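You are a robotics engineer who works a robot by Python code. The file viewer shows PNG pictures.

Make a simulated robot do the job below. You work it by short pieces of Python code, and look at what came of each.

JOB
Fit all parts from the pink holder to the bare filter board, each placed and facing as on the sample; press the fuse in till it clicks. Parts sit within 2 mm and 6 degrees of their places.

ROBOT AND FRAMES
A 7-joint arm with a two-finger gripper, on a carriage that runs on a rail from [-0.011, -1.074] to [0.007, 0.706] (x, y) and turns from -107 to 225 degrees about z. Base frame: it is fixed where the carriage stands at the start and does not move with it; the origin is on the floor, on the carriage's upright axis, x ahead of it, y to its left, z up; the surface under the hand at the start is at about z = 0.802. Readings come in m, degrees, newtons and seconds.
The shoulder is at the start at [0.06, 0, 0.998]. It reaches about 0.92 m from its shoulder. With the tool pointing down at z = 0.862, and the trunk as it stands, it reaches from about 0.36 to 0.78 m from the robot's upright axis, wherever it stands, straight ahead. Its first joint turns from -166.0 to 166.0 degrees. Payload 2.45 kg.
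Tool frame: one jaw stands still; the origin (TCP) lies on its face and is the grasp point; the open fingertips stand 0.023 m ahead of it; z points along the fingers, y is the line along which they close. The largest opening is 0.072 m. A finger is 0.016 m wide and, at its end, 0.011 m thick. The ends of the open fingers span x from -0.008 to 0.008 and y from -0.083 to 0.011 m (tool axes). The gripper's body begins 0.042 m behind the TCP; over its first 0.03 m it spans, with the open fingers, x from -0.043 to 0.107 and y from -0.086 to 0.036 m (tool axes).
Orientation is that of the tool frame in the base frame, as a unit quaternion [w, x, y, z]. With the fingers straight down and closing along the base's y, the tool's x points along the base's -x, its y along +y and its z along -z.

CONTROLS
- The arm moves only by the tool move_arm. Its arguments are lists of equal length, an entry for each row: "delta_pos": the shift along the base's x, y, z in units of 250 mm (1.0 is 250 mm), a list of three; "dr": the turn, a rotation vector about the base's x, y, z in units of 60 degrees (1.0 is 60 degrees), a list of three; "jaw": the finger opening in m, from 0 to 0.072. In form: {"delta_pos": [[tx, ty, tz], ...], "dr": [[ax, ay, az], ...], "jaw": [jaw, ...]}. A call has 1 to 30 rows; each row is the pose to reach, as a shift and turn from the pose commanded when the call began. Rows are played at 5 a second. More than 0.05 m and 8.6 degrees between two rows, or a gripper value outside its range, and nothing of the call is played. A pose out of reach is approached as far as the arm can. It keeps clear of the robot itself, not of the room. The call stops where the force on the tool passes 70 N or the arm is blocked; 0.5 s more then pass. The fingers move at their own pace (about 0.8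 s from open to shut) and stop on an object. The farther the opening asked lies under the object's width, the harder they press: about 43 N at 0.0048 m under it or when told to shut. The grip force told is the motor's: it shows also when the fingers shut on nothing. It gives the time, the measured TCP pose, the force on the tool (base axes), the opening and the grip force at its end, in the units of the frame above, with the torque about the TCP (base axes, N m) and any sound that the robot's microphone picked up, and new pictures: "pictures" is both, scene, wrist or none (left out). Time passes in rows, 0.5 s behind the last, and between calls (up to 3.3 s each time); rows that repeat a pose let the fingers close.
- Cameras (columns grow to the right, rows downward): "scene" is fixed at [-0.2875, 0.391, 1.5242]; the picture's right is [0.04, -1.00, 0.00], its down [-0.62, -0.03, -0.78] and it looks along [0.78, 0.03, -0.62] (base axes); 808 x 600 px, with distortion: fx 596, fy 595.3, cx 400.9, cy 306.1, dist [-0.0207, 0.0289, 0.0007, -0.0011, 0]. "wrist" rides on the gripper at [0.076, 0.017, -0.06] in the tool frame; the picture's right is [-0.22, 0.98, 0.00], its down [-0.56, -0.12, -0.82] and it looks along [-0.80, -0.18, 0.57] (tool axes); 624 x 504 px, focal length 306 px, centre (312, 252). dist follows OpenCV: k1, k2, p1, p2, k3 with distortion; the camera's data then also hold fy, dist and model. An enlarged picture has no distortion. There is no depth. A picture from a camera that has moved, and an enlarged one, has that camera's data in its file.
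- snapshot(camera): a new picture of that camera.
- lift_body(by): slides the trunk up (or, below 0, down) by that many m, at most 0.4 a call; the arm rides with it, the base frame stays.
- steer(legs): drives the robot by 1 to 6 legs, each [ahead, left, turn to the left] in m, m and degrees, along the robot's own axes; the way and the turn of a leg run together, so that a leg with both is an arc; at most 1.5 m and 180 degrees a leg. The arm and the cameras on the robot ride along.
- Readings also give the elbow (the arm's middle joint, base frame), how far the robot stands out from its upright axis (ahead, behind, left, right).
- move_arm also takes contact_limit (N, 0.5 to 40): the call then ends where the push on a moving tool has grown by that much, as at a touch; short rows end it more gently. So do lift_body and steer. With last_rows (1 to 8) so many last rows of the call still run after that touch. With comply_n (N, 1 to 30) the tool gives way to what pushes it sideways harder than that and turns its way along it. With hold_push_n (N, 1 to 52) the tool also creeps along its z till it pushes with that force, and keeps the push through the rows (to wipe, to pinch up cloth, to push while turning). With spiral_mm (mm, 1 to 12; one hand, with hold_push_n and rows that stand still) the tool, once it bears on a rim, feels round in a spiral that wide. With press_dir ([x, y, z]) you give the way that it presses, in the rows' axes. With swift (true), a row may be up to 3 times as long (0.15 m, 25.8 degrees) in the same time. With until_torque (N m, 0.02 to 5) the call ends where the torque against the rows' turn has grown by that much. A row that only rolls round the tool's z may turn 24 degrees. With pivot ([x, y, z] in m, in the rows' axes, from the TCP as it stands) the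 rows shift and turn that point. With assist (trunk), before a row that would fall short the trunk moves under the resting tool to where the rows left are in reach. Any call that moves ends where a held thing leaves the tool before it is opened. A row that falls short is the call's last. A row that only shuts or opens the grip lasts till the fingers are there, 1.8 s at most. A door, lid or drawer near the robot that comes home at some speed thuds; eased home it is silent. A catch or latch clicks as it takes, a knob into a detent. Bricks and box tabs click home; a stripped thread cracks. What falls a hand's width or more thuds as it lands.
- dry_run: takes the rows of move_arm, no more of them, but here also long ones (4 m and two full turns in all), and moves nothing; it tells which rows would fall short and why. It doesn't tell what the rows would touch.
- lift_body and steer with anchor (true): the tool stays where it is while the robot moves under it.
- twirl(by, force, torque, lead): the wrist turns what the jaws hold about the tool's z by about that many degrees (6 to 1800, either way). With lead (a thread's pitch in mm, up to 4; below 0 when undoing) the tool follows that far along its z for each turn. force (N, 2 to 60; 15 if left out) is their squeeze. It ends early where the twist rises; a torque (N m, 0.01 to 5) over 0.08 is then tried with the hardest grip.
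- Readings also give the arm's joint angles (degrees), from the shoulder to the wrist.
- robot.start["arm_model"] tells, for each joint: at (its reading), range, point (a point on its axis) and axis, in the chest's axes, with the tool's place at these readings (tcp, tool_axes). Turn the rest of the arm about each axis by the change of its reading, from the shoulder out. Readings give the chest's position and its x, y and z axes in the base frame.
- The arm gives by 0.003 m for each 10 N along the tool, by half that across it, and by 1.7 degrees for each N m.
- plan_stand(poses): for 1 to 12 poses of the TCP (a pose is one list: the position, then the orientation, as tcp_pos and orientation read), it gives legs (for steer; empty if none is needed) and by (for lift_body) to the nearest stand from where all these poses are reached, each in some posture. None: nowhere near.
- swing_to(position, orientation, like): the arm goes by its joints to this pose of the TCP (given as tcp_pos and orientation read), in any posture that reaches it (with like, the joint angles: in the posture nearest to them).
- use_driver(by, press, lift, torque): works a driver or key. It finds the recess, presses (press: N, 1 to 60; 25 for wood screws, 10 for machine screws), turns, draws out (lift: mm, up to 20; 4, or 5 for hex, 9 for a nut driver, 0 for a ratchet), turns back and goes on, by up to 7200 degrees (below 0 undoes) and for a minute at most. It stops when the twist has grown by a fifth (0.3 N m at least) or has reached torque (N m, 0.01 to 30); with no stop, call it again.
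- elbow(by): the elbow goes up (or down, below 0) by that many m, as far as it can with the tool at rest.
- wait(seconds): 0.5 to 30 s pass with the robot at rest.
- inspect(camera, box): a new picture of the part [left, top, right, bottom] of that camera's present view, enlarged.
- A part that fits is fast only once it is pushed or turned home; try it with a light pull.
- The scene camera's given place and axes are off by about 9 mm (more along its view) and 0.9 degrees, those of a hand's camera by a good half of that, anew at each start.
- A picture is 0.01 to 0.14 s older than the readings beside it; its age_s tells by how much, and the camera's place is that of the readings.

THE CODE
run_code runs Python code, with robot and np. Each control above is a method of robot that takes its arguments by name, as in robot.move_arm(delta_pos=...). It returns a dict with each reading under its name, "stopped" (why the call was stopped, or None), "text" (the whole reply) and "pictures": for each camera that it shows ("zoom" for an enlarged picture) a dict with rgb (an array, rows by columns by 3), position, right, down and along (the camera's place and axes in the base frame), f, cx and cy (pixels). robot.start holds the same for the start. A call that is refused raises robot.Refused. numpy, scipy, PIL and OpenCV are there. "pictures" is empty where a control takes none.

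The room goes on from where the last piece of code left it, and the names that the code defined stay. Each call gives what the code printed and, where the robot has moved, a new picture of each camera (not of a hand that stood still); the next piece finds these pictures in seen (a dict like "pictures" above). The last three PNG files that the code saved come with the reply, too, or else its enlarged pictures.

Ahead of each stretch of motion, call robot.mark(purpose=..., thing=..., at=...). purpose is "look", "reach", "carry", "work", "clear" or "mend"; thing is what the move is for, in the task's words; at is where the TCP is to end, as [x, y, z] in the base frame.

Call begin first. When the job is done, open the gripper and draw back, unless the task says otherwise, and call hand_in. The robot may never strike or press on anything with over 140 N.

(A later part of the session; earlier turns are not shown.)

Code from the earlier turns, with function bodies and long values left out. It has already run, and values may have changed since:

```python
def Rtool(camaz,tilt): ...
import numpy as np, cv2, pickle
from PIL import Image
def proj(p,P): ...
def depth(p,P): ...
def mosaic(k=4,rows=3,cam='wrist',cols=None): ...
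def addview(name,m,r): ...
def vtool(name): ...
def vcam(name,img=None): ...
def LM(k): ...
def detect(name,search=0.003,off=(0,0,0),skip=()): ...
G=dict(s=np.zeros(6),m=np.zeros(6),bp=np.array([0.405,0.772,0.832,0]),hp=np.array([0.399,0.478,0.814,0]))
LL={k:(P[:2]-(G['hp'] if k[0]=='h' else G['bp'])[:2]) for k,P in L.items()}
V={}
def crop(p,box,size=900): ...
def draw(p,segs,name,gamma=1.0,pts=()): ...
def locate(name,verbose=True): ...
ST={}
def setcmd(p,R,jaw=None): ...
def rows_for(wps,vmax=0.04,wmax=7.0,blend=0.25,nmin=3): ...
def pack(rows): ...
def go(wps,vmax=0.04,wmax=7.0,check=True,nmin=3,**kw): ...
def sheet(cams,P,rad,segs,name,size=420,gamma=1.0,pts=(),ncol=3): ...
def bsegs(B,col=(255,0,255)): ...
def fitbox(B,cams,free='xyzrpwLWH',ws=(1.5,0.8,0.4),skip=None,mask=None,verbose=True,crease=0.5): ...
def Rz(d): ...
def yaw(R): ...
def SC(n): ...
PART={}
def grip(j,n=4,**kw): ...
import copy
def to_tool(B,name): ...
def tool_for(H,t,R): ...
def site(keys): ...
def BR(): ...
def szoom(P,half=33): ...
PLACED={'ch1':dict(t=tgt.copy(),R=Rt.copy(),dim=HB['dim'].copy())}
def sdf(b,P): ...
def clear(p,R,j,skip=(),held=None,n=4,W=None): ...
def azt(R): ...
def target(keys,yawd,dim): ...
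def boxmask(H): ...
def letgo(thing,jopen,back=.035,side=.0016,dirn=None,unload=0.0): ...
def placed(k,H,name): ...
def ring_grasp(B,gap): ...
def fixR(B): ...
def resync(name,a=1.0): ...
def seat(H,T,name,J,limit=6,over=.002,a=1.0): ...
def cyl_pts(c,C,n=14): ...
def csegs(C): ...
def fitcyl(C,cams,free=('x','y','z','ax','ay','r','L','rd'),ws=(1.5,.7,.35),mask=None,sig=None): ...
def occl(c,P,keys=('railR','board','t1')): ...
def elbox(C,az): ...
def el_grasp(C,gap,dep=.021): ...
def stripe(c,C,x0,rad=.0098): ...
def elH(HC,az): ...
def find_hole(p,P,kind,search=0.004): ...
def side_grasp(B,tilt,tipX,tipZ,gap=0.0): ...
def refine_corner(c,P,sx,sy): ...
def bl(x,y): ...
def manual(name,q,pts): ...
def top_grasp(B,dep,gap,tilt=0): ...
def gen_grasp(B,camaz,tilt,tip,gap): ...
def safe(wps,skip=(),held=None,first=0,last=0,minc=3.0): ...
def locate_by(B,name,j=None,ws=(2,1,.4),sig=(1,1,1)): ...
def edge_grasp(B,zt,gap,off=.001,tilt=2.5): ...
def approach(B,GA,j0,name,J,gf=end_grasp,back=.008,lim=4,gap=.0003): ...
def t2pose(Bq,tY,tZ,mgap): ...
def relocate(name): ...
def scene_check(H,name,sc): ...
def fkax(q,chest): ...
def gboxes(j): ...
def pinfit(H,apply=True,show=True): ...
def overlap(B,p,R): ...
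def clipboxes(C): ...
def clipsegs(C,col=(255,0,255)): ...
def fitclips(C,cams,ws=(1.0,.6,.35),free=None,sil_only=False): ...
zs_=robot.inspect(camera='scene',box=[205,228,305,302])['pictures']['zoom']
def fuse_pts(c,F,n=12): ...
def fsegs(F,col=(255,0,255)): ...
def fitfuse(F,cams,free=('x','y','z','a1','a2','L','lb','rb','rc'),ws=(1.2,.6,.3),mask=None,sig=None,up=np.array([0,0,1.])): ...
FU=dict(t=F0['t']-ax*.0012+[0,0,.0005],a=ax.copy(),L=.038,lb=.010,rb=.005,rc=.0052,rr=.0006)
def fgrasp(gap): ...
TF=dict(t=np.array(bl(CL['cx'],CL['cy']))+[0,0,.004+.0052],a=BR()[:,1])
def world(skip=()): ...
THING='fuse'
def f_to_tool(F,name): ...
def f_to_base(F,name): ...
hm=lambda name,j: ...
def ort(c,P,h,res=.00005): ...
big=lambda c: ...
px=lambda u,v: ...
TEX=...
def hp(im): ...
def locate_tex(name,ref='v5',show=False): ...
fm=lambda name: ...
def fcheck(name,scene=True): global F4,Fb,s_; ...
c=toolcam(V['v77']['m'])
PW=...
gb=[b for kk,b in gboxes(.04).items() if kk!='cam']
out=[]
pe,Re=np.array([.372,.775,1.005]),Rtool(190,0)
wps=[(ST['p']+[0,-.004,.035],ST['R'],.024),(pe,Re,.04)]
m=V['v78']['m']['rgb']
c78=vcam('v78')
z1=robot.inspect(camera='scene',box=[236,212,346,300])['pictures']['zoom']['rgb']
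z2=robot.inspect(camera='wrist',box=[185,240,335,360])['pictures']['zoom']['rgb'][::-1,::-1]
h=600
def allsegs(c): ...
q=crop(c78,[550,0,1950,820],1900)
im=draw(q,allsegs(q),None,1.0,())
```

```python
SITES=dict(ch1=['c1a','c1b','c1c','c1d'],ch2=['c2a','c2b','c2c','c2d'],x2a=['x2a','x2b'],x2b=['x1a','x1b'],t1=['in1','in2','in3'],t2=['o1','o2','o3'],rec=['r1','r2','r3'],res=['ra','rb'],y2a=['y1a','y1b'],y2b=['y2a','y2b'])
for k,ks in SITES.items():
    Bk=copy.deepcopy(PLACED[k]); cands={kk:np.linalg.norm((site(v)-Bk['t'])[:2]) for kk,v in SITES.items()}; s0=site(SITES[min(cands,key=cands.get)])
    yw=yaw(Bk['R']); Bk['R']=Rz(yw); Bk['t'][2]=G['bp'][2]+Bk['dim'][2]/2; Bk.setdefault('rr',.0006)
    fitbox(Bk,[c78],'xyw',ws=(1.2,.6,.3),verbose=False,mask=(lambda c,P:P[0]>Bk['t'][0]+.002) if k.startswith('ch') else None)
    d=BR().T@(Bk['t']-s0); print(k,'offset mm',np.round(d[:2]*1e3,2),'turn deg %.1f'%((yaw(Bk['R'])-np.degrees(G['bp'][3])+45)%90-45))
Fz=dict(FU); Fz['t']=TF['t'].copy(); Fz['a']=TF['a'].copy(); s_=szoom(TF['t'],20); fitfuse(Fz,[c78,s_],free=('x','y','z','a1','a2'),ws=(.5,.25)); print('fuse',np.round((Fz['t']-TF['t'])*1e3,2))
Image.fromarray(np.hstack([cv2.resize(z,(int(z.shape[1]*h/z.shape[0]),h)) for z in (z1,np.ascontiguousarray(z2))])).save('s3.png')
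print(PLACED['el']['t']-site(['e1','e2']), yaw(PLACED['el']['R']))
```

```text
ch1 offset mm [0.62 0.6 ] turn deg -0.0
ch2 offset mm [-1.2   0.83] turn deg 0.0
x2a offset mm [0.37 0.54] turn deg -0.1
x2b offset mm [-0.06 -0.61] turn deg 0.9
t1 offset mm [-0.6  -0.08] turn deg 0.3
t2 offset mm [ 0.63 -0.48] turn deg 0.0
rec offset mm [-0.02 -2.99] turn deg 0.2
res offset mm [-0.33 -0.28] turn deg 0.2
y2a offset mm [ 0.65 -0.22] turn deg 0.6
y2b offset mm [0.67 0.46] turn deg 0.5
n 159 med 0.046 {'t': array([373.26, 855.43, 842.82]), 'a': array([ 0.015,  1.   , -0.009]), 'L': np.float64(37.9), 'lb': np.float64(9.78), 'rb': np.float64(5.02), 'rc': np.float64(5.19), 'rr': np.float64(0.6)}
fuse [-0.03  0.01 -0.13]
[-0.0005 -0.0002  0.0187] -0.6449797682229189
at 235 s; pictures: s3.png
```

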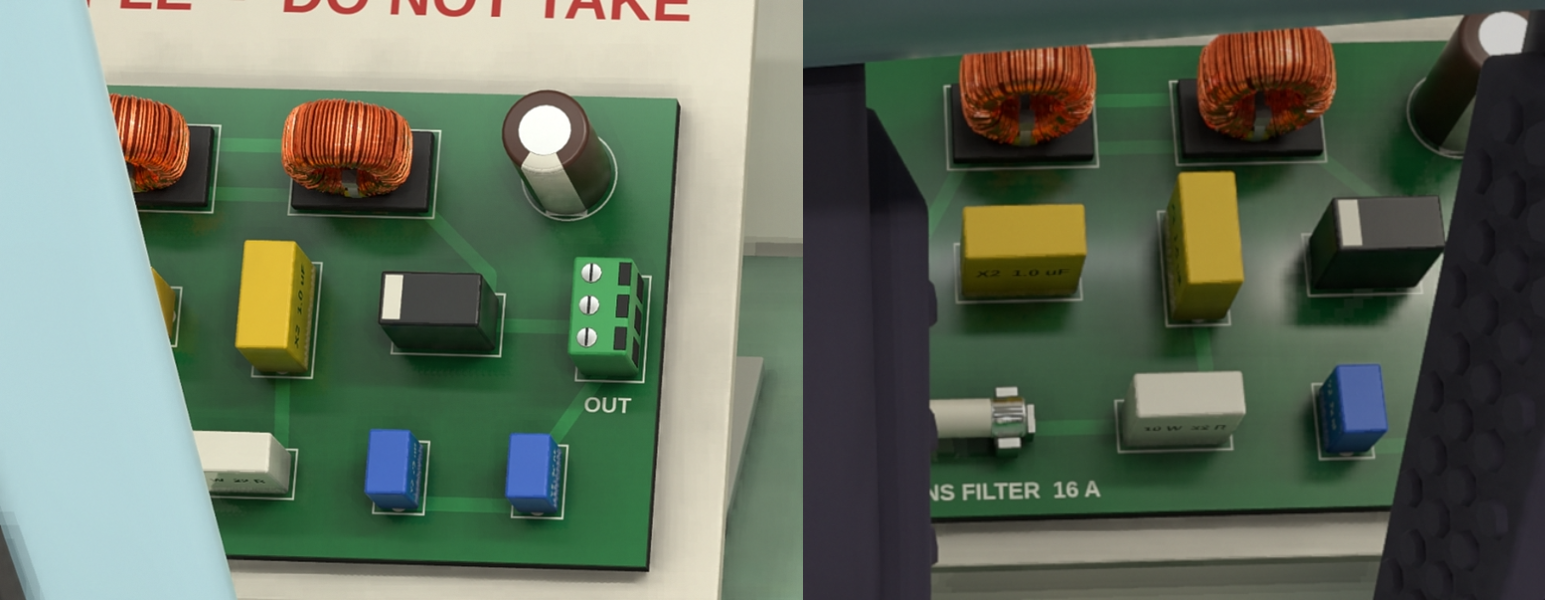

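```python
Bk=PLACED['rec']; print('rec holes local',[np.round(LL[k]*1e3,2) for k in ('r1','r2','r3')]); print('rec pins local',[np.round((BR().T@(Bk['t']+Bk['R']@np.array([p[0],p[1],0])-G['bp'][:3]))[:2]*1e3,2) for p in Bk['pins']],'centre',np.round((BR().T@(Bk['t']-G['bp'][:3]))*1e3,2),Bk['dim'])
for k in ('ch1','ch2'):
    print(k,[np.round(LL[q]*1e3,2) for q in SITES[k]],'placed',np.round((BR().T@(PLACED[k]['t']-G['bp'][:3]))*1e3,2),PLACED[k]['dim'],np.round(PLACED[k]['R'][:,2],3))
ims=[]
for k in ('ch1','ch2','rec'):
    Bk=PLACED[k]; P=Bk['t'].copy(); P[2]=G['bp'][2]; u,v=proj(c78,P)[0]/4
    z=robot.inspect(camera='wrist',box=[int(u-42),int(v-34),int(u+42),int(v+34)])['pictures']['zoom']; q=vcam('v78',z)
    Tk=dict(t=(site(SITES[k]) if k!='rec' else (LM('r1')+LM('r3'))/2)+[0,0,Bk['dim'][2]/2],R=BR()@Rz(round((yaw(Bk['R']))/90)*90),dim=Bk['dim'])
    ims.append(np.vstack([np.array(draw(q,[],None,.7,()))[::-1,::-1],np.array(draw(q,bsegs(Tk)(q),None,.7,()))[::-1,::-1]]))
Image.fromarray(np.ascontiguousarray(np.hstack(ims))).save('s.png')
```

```text
rec holes local [array([  3.79, -36.97]), array([ -3.8 , -36.97]), array([  0.  , -58.97])]
rec pins local [array([ -3.46, -36.49]), array([  4.04, -36.52]), array([  0.22, -58.51])] centre [  0.26 -47.51  12.6 ] [0.0288 0.0158 0.025 ]
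ch1 [array([52.47, 59.98]), array([52.5 , 29.98]), array([37.49, 59.97]), array([37.48, 29.97])] placed [45.96 45.56  1.35] [0.0397 0.0238 0.0034] [0. 0. 1.]
ch2 [array([52.49, -5.  ]), array([ 52.5, -35. ]), array([37.48, -5.  ]), array([ 37.48, -35.02])] placed [ 44.66 -19.25   1.78] [0.0398 0.0238 0.0034] [-0.    -0.002  1.   ]
at 235 s; pictures: s.png
```

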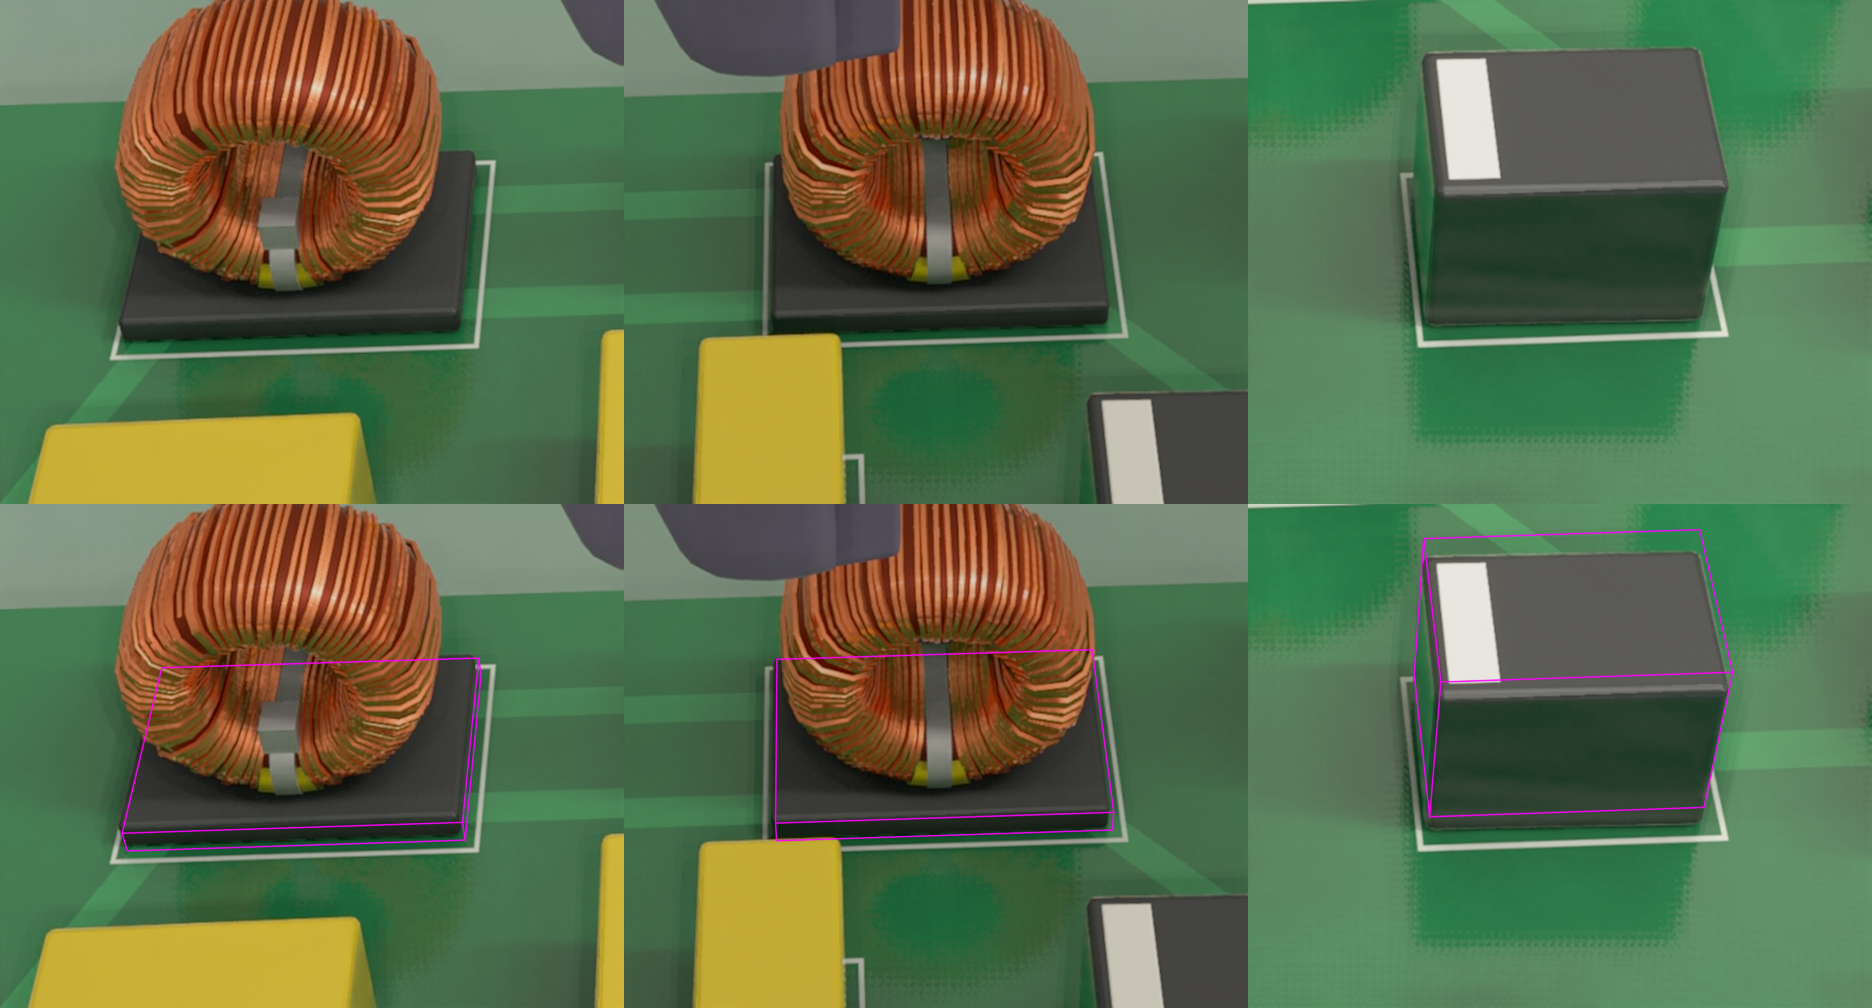

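```python
za=robot.inspect(camera='wrist',box=[220,312,312,372])['pictures']['zoom']['rgb'][::-1,::-1]
zc=robot.inspect(camera='scene',box=[232,212,312,262])['pictures']['zoom']['rgb']
g=lambda a:(255*(np.asarray(a)/255.)**.65).astype(np.uint8)
Image.fromarray(np.vstack([cv2.resize(g(np.ascontiguousarray(z)),(1400,int(1400*z.shape[0]/z.shape[1])),interpolation=cv2.INTER_CUBIC) for z in (za,zc)])).save('s.png')
# where are the sample's chokes? triangulate from the wrist and scene views
Ps=np.array([.74,.73,.90]); res=[]
for n in V:
    c=vcam(n); z=depth(c,Ps)[0]
    if z<.02: continue
    uv=proj(c,Ps)[0]; Hh,W=c['rgb'].shape[:2]
    if 50<uv[0]<W-50 and 50<uv[1]<Hh*.72: res.append((round(float(z),3),n,np.round(uv/4).tolist()))
print(sorted(res)[:25])
```

```text
[(0.455, 'v67', [274.0, 266.0]), (0.455, 'v68', [274.0, 270.0]), (0.465, 'v24', [245.0, 242.0]), (0.486, 'v1', [517.0, 247.0]), (0.496, 'v58', [305.0, 243.0]), (0.508, 'v61', [303.0, 229.0]), (0.508, 'v62', [303.0, 229.0])]
at 235 s; pictures: none, as the robot has not moved
```

View /workdir/runs/start0/s.png

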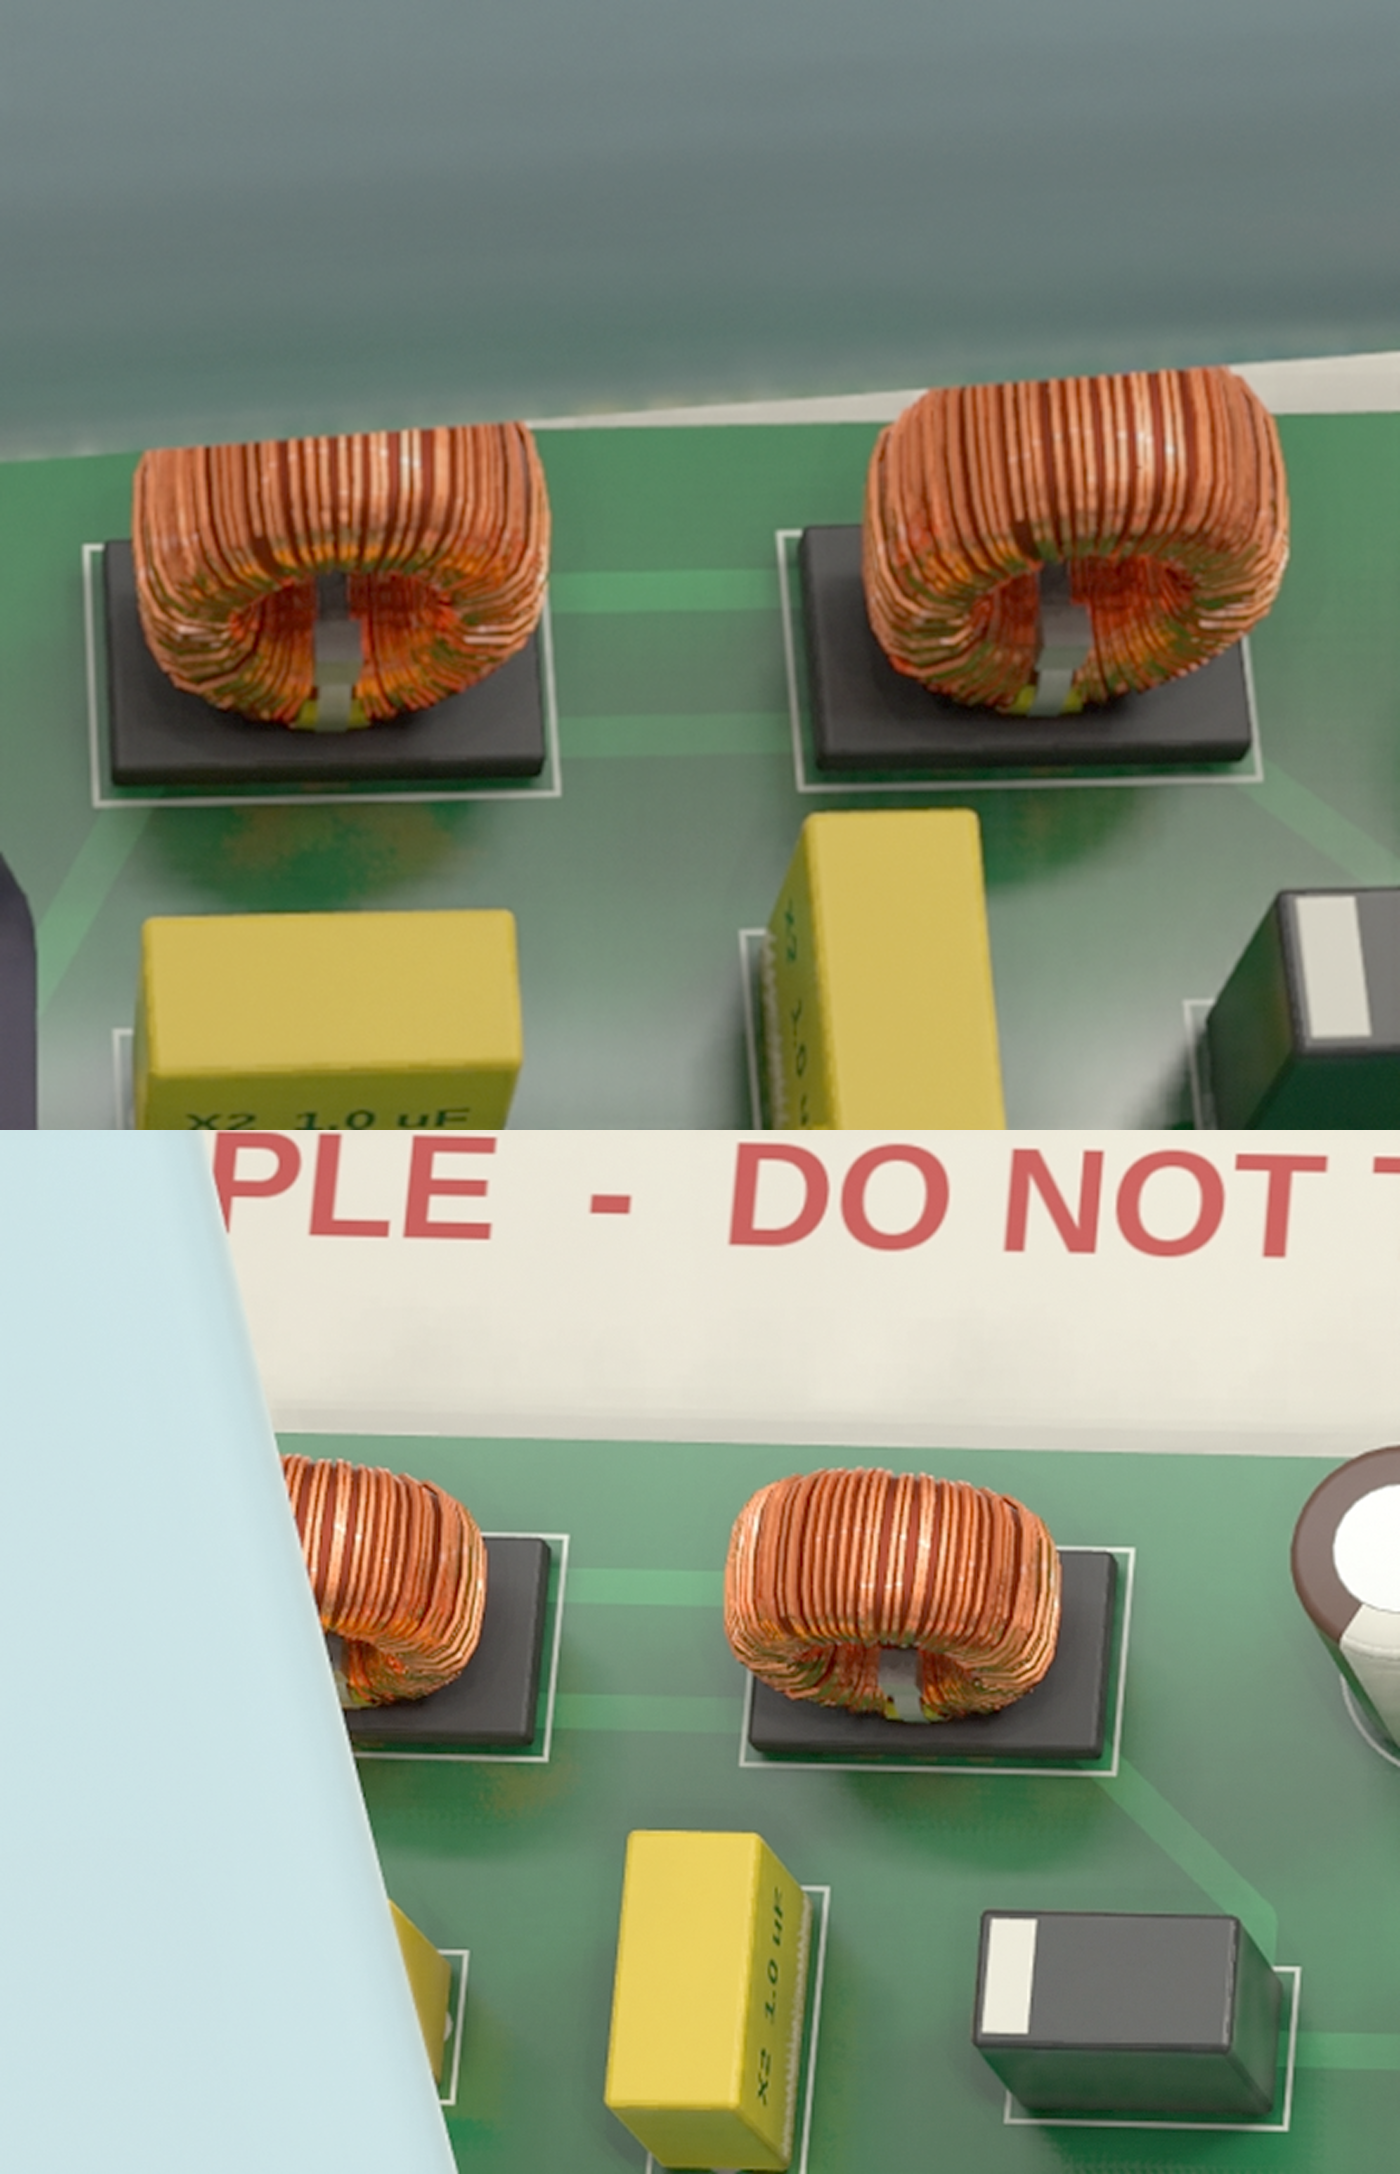

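```python
for n in list(V)[:24]:
    tp,tR=vtool(n); r_=V[n]['r']; print(n,np.round(tp,4),azt(tR),r_['grip_width'],r_['grasp_force'],len(V[n]['obs']))
print(PLACED['ch2'])
```

```text
Traceback (most recent call last):
  File "code150", line 2, in <module>
    tp,tR=vtool(n); r_=V[n]['r']; print(n,np.round(tp,4),azt(tR),r_['grip_width'],r_['grasp_force'],len(V[n]['obs']))
                                                                 ~~^^^^^^^^^^^^^^
KeyError: 'grip_width'
at 235 s; pictures: none, as the robot has not moved
```

```python
for n in list(V)[:24]:
    tp,tR=vtool(n); r_=V[n]['r']; print(n,np.round(tp,4),[float(a) for a in azt(tR)],r_.get('grip_width'),r_.get('grasp_force'),len(V[n]['obs']))
print(PLACED['ch2'])
Pk=PLACED['ch2']['t']+[0,0,.015]; res=[]
for n in list(V)[10:]:
    c=vcam(n); z=depth(c,Pk)[0]
    if z<.02: continue
    uv=proj(c,Pk)[0]; Hh,W=c['rgb'].shape[:2]
    if 50<uv[0]<W-50 and 50<uv[1]<Hh*.7:
        d=c['position']-Pk; res.append((n,round(float(np.linalg.norm(d)),3),round(np.degrees(np.arctan2(d[1],d[0]))),round(np.degrees(np.arcsin(d[2]/np.linalg.norm(d)))),len(V[n]['obs']),np.round(uv/4).tolist()))
print(res)
```

```text
v1 [0.365  0.4771 1.1198] [179.7, 0.0, -0.0] None None 21
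v2 [0.4247 0.3752 0.9895] [269.8, 0.2, 0.3] 0.0458 0.1 23
v3 [0.451  0.3927 0.8868] [269.3, 0.2, -0.0] 0.0317 0.1 18
v4 [0.4569 0.3944 0.8503] [269.3, -0.3, -0.0] 0.0192 25.7 5
v5 [0.4532 0.8325 0.8882] [269.3, -0.3, -0.0] 0.0192 25.2 9
v6 [0.4549 0.8315 0.8788] [269.3, -0.3, -0.0] 0.0192 25.5 9
v7 [0.4547 0.833  0.8724] [269.3, -0.3, -0.2] 0.0192 25.4 9
v8 [0.34   0.5663 0.8638] [183.9, -22.3, 0.2] 0.0406 0.0 15
v9 [0.3259 0.5623 0.8312] [184.0, -21.9, 0.2] 0.0312 26.1 5
v10 [0.4044 0.7739 0.8735] [266.8, 38.2, -1.0] 0.0312 25.9 13
v11 [0.4028 0.774  0.8654] [269.4, 35.1, 0.2] 0.0312 25.9 11
v12 [0.4025 0.7739 0.8602] [269.5, 35.1, 0.1] 0.0312 25.7 11
v13 [0.4414 0.3095 0.8791] [293.3, -0.1, -0.1] 0.032 0.1 15
v14 [0.4469 0.3135 0.842 ] [293.3, -0.1, -0.1] 0.0195 25.4 0
v15 [0.4537 0.7665 0.8844] [269.2, -0.0, 0.3] 0.0195 25.1 9
v16 [0.4534 0.7675 0.872 ] [269.2, -0.1, 0.0] 0.0195 25.9 7
v17 [0.4968 0.6958 0.875 ] [180.1, 3.2, -2.2] 0.0327 0.0 5
v18 [0.4987 0.6905 0.8438] [180.2, 3.6, -1.7] 0.0235 26.2 4
v19 [0.4551 0.699  0.8871] [304.9, 0.5, -0.1] 0.0235 26.2 13
v20 [0.4544 0.6984 0.8791] [304.7, 0.5, -0.0] 0.0235 26.2 13
v21 [0.4535 0.6983 0.8735] [305.6, 1.2, -0.6] 0.0235 26.6 12
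v22 [0.4632 0.6558 0.8707] [271.7, -11.8, -0.3] 0.0255 0.1 12
v23 [0.4654 0.6486 0.8417] [272.1, -11.8, -0.2] 0.0163 26.7 11
v24 [0.4027 0.8912 0.8754] [179.5, 44.3, 0.3] 0.0163 27.2 4
{'t': array([0.4629, 0.7672, 0.8355]), 'R': array([[ 0.0084, -1.    , -0.0004],
       [ 1.    ,  0.0084, -0.0016],
       [ 0.0017, -0.0004,  1.    ]]), 'dim': array([0.0398, 0.0238, 0.0034]), 'rr': 0.0005, 'pins': [(-0.015, -0.0075), (-0.015, 0.0075), (0.015, -0.0075), (0.015, 0.0075)]}
[('v17', 0.11, -134, 48, 5, [568.0, 53.0]), ('v19', 0.177, -80, 34, 13, [253.0, 253.0]), ('v24', 0.216, 139, 4, 4, [117.0, 215.0]), ('v32', 0.153, -142, 52, 11, [205.0, 103.0]), ('v33', 0.148, -140, 51, 12, [192.0, 100.0]), ('v34', 0.143, -141, 49, 12, [187.0, 92.0]), ('v41', 0.182, -131, 7, 7, [121.0, 223.0]), ('v47', 0.214, -124, 4, 5, [169.0, 219.0]), ('v53', 0.211, -112, 5, 3, [242.0, 206.0]), ('v58', 0.218, 164, 5, 3, [273.0, 201.0]), ('v61', 0.236, 164, 11, 3, [269.0, 170.0]), ('v62', 0.235, 164, 11, 3, [269.0, 170.0]), ('v67', 0.192, 147, 9, 2, [178.0, 216.0]), ('v68', 0.191, 148, 7, 2, [181.0, 226.0]), ('v69', 0.19, 148, 5, 0, [186.0, 236.0]), ('v78', 0.279, 176, 51, 14, [304.0, 163.0])]
at 235 s; pictures: none, as the robot has not moved
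```

```python
TEX0=dict(TEX); TEX={}
for k,ks in SITES.items():
    Bk=PLACED[k]; cen=site(ks) if k!='rec' else np.array(bl(0,-.048))
    Rk=BR()@Rz(round(yaw(Bk['R'])/90)*90); dd=np.round(Bk['dim'][:2]*1e3)/1e3
    for sx in (-1,1):
        for sy in (-1,1): TEX['t%s%+d%+d'%(k,sx,sy)]=(cen+Rk@np.array([sx*(dd[0]/2+.0015),sy*(dd[1]/2+.0015),0]),.0011)
def refcam(P):
    best=None
    for n in ('bl','br'):
        c=SC(n); uv=proj(c,P)[0]; m=min(uv[0],uv[1],c['rgb'].shape[1]-uv[0],c['rgb'].shape[0]-uv[1])
        if best is None or m>best[0]: best=(m,c)
    return best[1]
def locate_sil(name,show=False,th=.88):
    for it in range(2):
        c=vcam(name); obs={}; out={}
        for k,(P,h) in TEX.items():
            if depth(c,P)[0]<.03: continue
            m=.0016 if it==0 else .0004; res=.00005
            a=cv2.GaussianBlur(hp(ort(refcam(P),P,h)),(0,0),1.); b0=ort(c,P,h+m)
            if b0.max(2).min()<=0: continue
            b=cv2.GaussianBlur(hp(b0),(0,0),3.)
            M=cv2.matchTemplate(b,a,cv2.TM_CCOEFF_NORMED); i,j=np.unravel_index(M.argmax(),M.shape)
            if M[i,j]<th or not(0<i<M.shape[0]-1 and 0<j<M.shape[1]-1): continue
            sp=lambda l,c_,r:.5*(l-r)/(l-2*c_+r)
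            di=i+sp(*M[i-1:i+2,j])-(M.shape[0]-1)/2; dj=j+sp(*M[i,j-1:j+2])-(M.shape[1]-1)/2
            Q=P-[di*res,dj*res,0]; obs[k]=(proj(c,Q)[0]-[c['cx'],c['cy']])/c['f']; out[k]=(np.round((Q-P)[:2]*1e3,2).tolist(),round(float(M[i,j]),2))
        if show and it==1: print(out)
        keep=dict(V[name]['obs'])
        for k in obs: LL[k]=(BR().T@(TEX[k][0]-G['bp'][:3]))[:2]
        V[name]['obs']={**keep,**obs}; locate(name,verbose=it==1)
        for k in obs: LL.pop(k)
        V[name]['obs']=keep
locate_sil('v78',show=True)
c78=vcam('v78'); C=copy.deepcopy(PLACED['ch2']); C['t'][2]=G['bp'][2]+.0017; C['R']=Rz(yaw(C['R']))
cm=lambda c,P:False
fitbox(C,[vcam('v32'),vcam('v33'),vcam('v17')],'xyw',ws=(.5,.3)); print(np.round(BR().T@(C['t']-site(SITES['ch2']))*1e3,2))
sheet([c78,vcam('v32'),vcam('v17')],C['t']+[0,0,.008],.032,bsegs(C),'s',660,.7,pts=[v[0] for v in TEX.values()])
tp,tR=vtool('v16'); print('old grip: choke in tool',np.round(tR.T@(site(SITES['ch2'])-tp)*1e3,2))
```

```text
{'tch1-1-1': ([0.03, -0.04], 1.0), 'tch1-1+1': ([0.01, -0.01], 0.97), 'tch1+1+1': ([0.0, -0.03], 0.98), 'tch2-1+1': ([0.03, -0.04], 1.0), 'tch2+1-1': ([-0.01, -0.0], 0.98), 'tx2a-1-1': ([-0.01, -0.01], 0.99), 'tx2a-1+1': ([0.04, -0.03], 0.99), 'tx2a+1-1': ([0.12, -0.02], 0.99), 'tx2b-1-1': ([0.03, -0.02], 0.98), 'tx2b+1-1': ([0.09, -0.01], 0.99), 'tx2b+1+1': ([0.03, -0.05], 0.99), 'tt1-1+1': ([-0.0, -0.04], 1.0), 'tt1+1-1': ([0.01, 0.01], 0.99), 'tt1+1+1': ([0.09, -0.0], 0.99), 'tt2-1-1': ([-0.04, -0.04], 0.99), 'tt2-1+1': ([0.0, -0.04], 0.99), 'tt2+1+1': ([-0.05, -0.05], 0.96), 'trec-1+1': ([-0.01, -0.03], 1.0), 'trec+1-1': ([-0.02, -0.02], 0.98), 'trec+1+1': ([-0.0, -0.0], 0.99), 'tres-1-1': ([0.01, -0.01], 0.99), 'tres+1-1': ([0.03, -0.04], 1.0), 'tres+1+1': ([0.01, -0.03], 0.99), 'ty2a-1-1':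 ([0.08, -0.03], 1.0), 'ty2a-1+1': ([0.09, 0.0], 0.99), 'ty2a+1+1': ([0.01, -0.05], 0.99), 'ty2b-1-1': ([0.0, -0.05], 0.99), 'ty2b-1+1': ([0.05, 0.01], 1.0), 'ty2b+1+1': ([0.03, -0.01], 0.95)}
v78 43 rms mm 0.027 d [ 0.69  0.49 -0.38] [-0.01 -0.02 -0.05]
n 338 med mm 0.093 t [0.4632 0.7669 0.8355] dim [39.8 23.8  3.4] X [0.017 1.    0.   ] Z [0. 0. 1.]
[-0.05  0.52  1.7 ]
old grip: choke in tool [ 0.93 -9.88 38.26]
at 235 s; pictures: s.png
```

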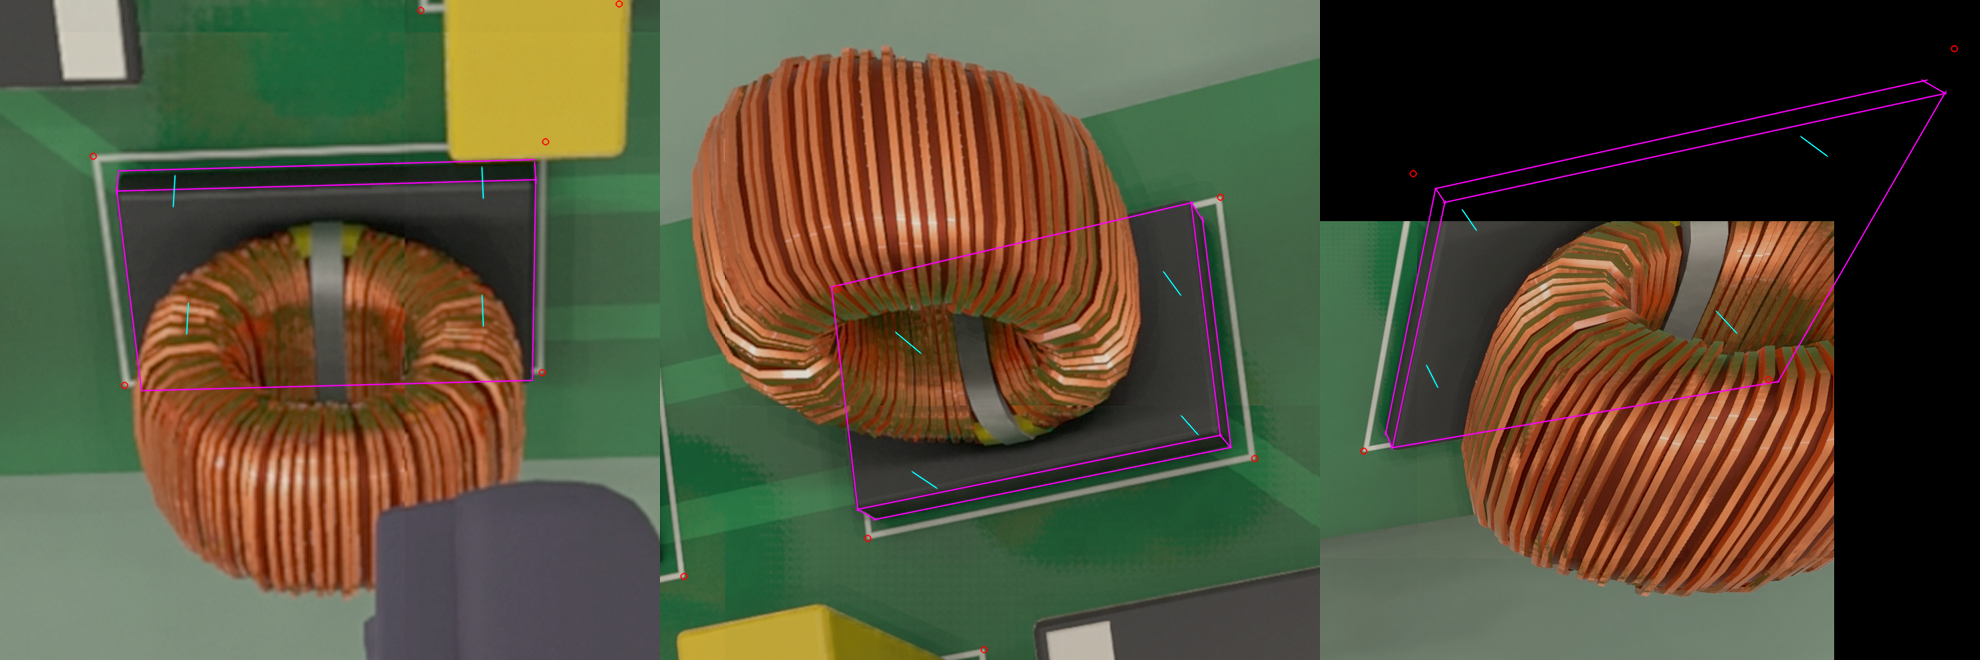

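```python
THING='right-hand choke'; PART['ch2']=C; PLACED.pop('ch2')
Rg=Rtool(yaw(C['R'])+180,0); JC=.032
def cgrasp(gap): 
    p=C['t']+Rg[:,1]*(.0103+gap); p[2]=G['bp'][2]+.0304; return p
print(azt(Rg),clear(cgrasp(.004),Rg,JC,skip=['ch2']))
R2=Rz(-180)@Rg; print(clear(cgrasp(0)-2*Rg[:,1]*.0103,R2,.028,skip=['ch2']))
resync('v78',.5)
wps=[(cgrasp(.0045)+[0,0,.062],Rg,JC),(cgrasp(.004)+[0,0,.012],Rg,JC)]
safe(wps,minc=2)
print(robot.dry_run(**pack([wps[0],wps[1],(cgrasp(0),Rg,JC),(C['t']+[0,.01,.045],Rz(-90)@Rg,JC),(cgrasp(0)-2*Rg[:,1]*.0103,R2,JC)]))['text'])
robot.mark(purpose='mend',thing=THING,at=cgrasp(0).tolist())
r=go(wps,vmax=.02)
addview('v79',mosaic(4,3),ST['r']); locate_sil('v79',show=True)
tp,tR=vtool('v79'); print('choke in tool',np.round(tR.T@(C['t']-tp)*1e3,2))
sheet([vcam('v79')],C['t']+[0,0,.008],.04,bsegs(C),'s',900,.7,pts=[v[0] for v in TEX.values()])
```

```text
(np.float64(269.0), np.float64(0.0), np.float64(0.0)) [(3.9, 'f1', 'x2a'), (7.4, 'f0', 'board'), (10.4, 'f1', 'rec'), (31.4, 'disk', 'ch1ring')]
[(3.6, 'm1', 'x2a'), (7.4, 'f0', 'board'), (7.7, 'm1', 'rec'), (30.1, 'body', 'y2a')]
resync mm [-1.14  1.02  0.18] deg [ 0.06 -0.24 -0.03] x 0.5
path 48 [(4.3, ('f0', 'ch2ring'), 46), (5.6, ('f0', 'x2a'), 46), (12.8, ('f0', 'rec'), 46), (30.4, ('m0', 'ch2ring'), 38), (33.2, ('body', 'ch2ring'), 41)]
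every row is in reach
dry: every row is in reach
t 238.5 tcp [0.4482, 0.768, 0.8758] off cmd mm [-0.7  0.8 -0.4] deg [-0.2 -0.1  0.2] F [-0.2, -0.5, 1.3] w 0.0325 gf 0.1 q [-11.8, 34.3, 24.0, 118.4, -35.3, 37.7, -45.1] stopped None
   extra {"joints allow a turn about the tool's z of": [360.0, -150.0]}
{'tch2-1-1': ([0.04, -0.04], 0.98), 'tch2-1+1': ([0.02, -0.03], 0.98), 'tx2a-1-1': ([0.0, -0.02], 0.99), 'tx2a+1-1': ([0.18, -0.0], 0.96), 'tx2b-1+1': ([-0.05, 0.04], 0.99), 'tt1-1-1': ([0.01, -0.03], 0.98), 'tt1-1+1': ([-0.02, -0.09], 0.99), 'tt1+1+1': ([0.12, -0.06], 0.98), 'trec-1-1': ([-0.02, -0.06], 0.98), 'trec-1+1': ([-0.02, -0.02], 0.99), 'tres-1+1': ([0.01, -0.02], 0.98), 'tres+1-1': ([0.02, -0.03], 0.99), 'tres+1+1': ([0.01, -0.02], 0.99), 'ty2a-1-1': ([0.06, -0.02], 0.99), 'ty2a+1-1': ([0.06, -0.02], 0.99), 'ty2a+1+1': ([-0.0, -0.0], 0.99)}
v79 16 rms mm 0.042 d [ 0.27 -0.18  0.02] [ 0.02  0.02 -0.07]
choke in tool [ -0.14 -14.72  40.02]
at 239 s; pictures: scene, wrist, s.png
```

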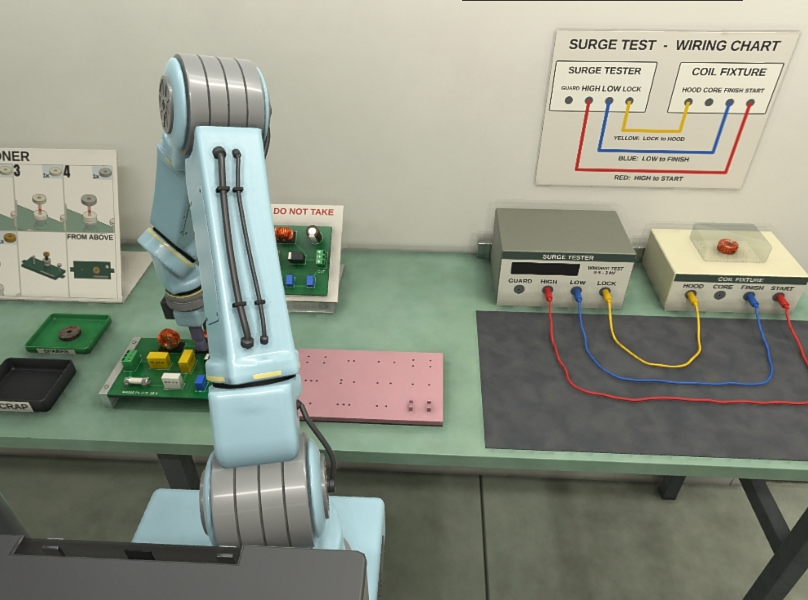

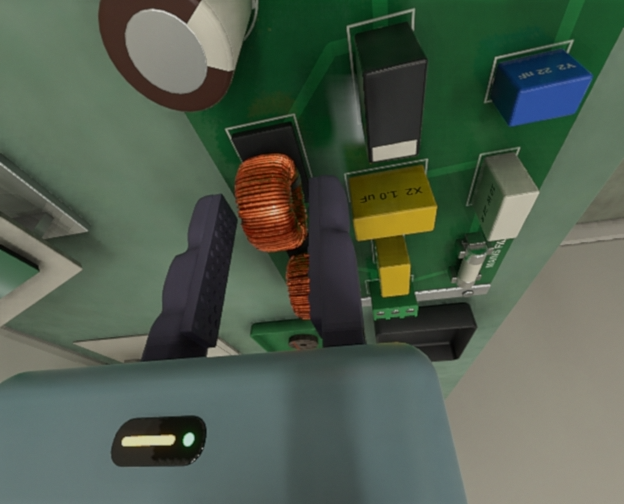

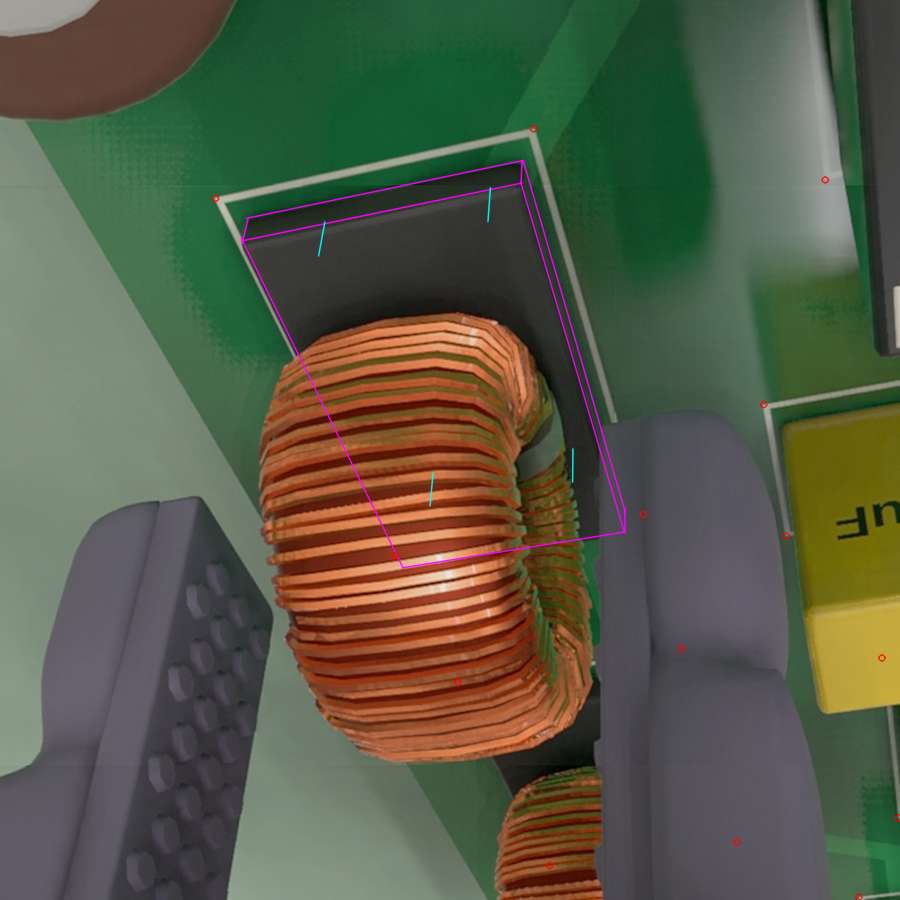

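```python
fitbox(C,[vcam('v79'),vcam('v32')],'xyw',ws=(.4,.25),mask=lambda c,P: P[1]>C['t'][1]-.006 and c['position'][1]>.68 and c['position'][0]>.42); print(np.round(BR().T@(C['t']-site(SITES['ch2']))*1e3,2))
resync('v79',.6)
r=go([(cgrasp(.0008),Rg,JC)],vmax=.004,check=False,contact_limit=4)
addview('v80',mosaic(4,3),ST['r']); locate_sil('v80')
tp,tR=vtool('v80'); e=tR.T@(C['t']-tp); print('choke in tool',np.round(e*1e3,2))
if not r['stopped'] and -.0118<e[1]<-.0098:
    J=.0162; r=grip(J,2)
    addview('v81',mosaic(4,3),ST['r']); locate_sil('v81')
    sheet([vcam('v81')],C['t']+[0,0,.008],.04,bsegs(C),'s',900,.7)
```

```text
n 202 med mm 0.080 t [0.4633 0.7669 0.8355] dim [39.8 23.8  3.4] X [0.014 1.    0.   ] Z [0. 0. 1.]
[0.09 0.55 1.7 ]
resync mm [-0.4   0.   -0.68] deg [-0.22  0.03  0.05] x 0.6
t 240.0 tcp [0.4512, 0.7673, 0.8646] off cmd mm [-1.   0.2  0.4] deg [-0.2 -0.1  0.2] F [-0.3, 0.2, 0.3] w 0.0325 gf 0.1 q [-12.4, 35.8, 23.0, 118.0, -35.9, 36.3, -44.2] stopped None
   extra {"joints allow a turn about the tool's z of": [360.0, -150.0]}
v80 16 rms mm 0.038 d [ 0.44 -0.08  0.3 ] [-0.03  0.04 -0.08]
choke in tool [ -0.07 -11.45  28.5 ]
t 240.8 tcp [0.4532, 0.7685, 0.8655] off cmd mm [1.  1.4 1.3] deg [ 0.2 -0.2  0.2] F [3.5, -0.5, 0.0] w 0.0192 gf 25.3 q [-12.1, 35.8, 23.2, 118.2, -35.7, 35.6, -44.2] stopped None
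   extra {'mean force': [1.52, -0.18, 0.31], "joints allow a turn about the tool's z of": [360.0, -150.0]}
v81 5 rms mm 0.019 d [ 0.43 -0.88 -1.23] [-0.01 -0.03  0.02]
at 241 s; pictures: scene, wrist, s.png
```

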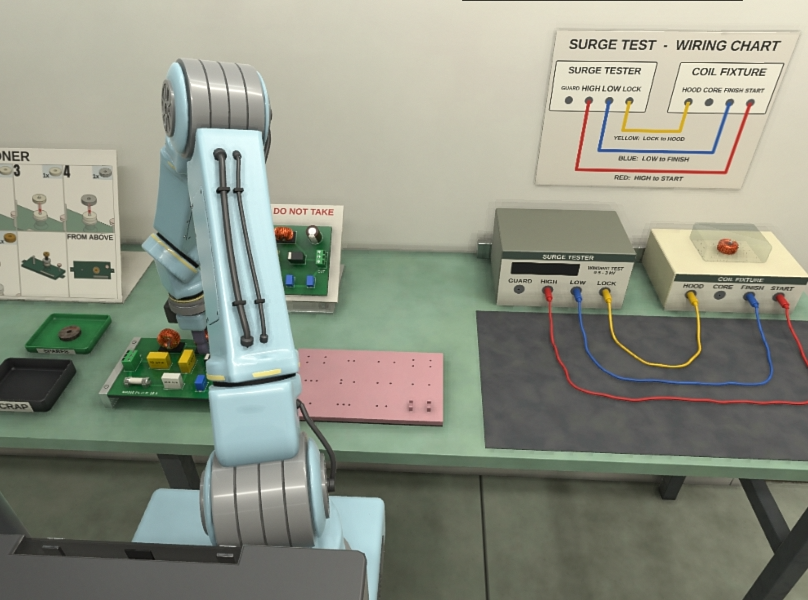

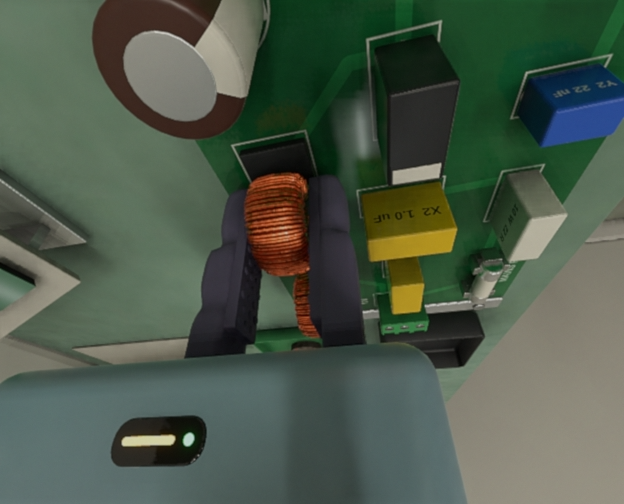

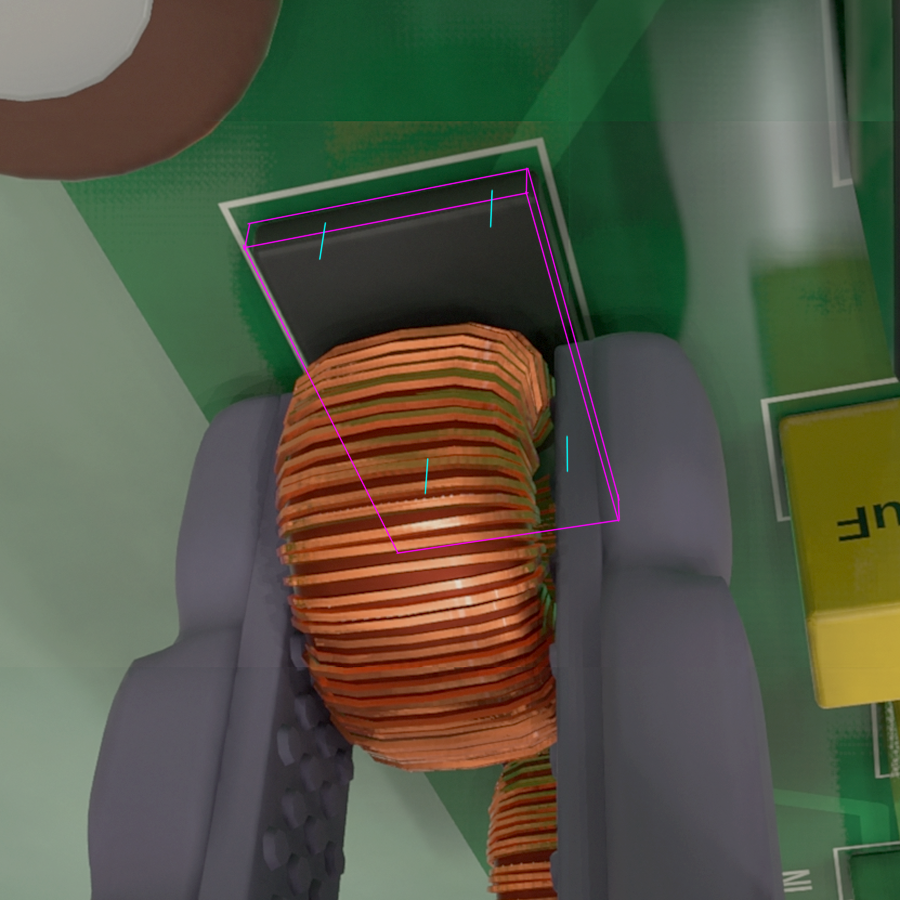

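```python
locate_sil('v81')
C2=copy.deepcopy(C); C2['t']=C2['t']+[-.0006,0,0]
fitbox(C2,[vcam('v81')],'xyw',ws=(.5,.3,.2),mask=lambda c,P: P[1]>C['t'][1]-.007,sig=(1,1,1),crease=.2); print(np.round(BR().T@(C2['t']-site(SITES['ch2']))*1e3,2))
HB=to_tool(C2,'v81'); print(np.round(HB['t']*1e3,2),np.round(HB['R'],3))
sheet([vcam('v81')],C['t']+[0,-.012,0],.02,bsegs(C2),'s',900,.6)
T=target(SITES['ch2'],-90,HB['dim']); pp,RR=tool_for(HB,T['t'],T['R']); print(pp,azt(RR))
resync('v81',.4)
p0,R0=ST['p'].copy(),ST['R'].copy()
lift=[(p0+[.0006,0,q],R0,J) for q in (.0012,.0035,.0065,.0095)]
keep=(p0,R0,J); setcmd(*lift[-1])
turn=[]
for a in range(20,181,20):
    h=.014; pk,Rk=tool_for(HB,T['t']+[0,0,h],Rz(180-a)@T['R']); turn.append((pk,Rk,J))
safe(turn,skip=['ch2'],held=HB,minc=4); rows=rows_for(turn,.04,7.8); setcmd(*keep); print(len(rows))
print(robot.dry_run(**pack(lift+rows[::2]+[rows[-1]]))['text'])
```

```text
v81 16 rms mm 0.040 d [ 0.42 -0.94 -1.2 ] [ 0.02 -0.06 -0.03]
n 48 med mm 0.023 t [0.463  0.767  0.8355] dim [39.8 23.8  3.4] X [0.012 1.    0.   ] Z [0. 0. 1.]
[-0.26  0.64  1.7 ]
[ -0.11 -10.26  28.62] [[-1.     0.002 -0.004]
 [ 0.002  1.    -0.003]
 [ 0.004 -0.003 -1.   ]]
[0.4736 0.7665 0.864 ] (np.float64(89.2), np.float64(0.2), np.float64(-0.2))
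resync mm [ 0.39 -0.16 -0.12] deg [ 0.21 -0.2   0.13] x 0.4
path 92 [(8.7, ('chheld', 'x2a'), 71), (9.1, ('f0', 'x2a'), 0), (9.6, ('chheld', 'board'), 0), (10.9, ('chheldring', 'x2a'), 42), (11.3, ('chheldring', 'board'), 0)]
26
every row is in reach
at 241 s; pictures: scene, wrist, s.png
```

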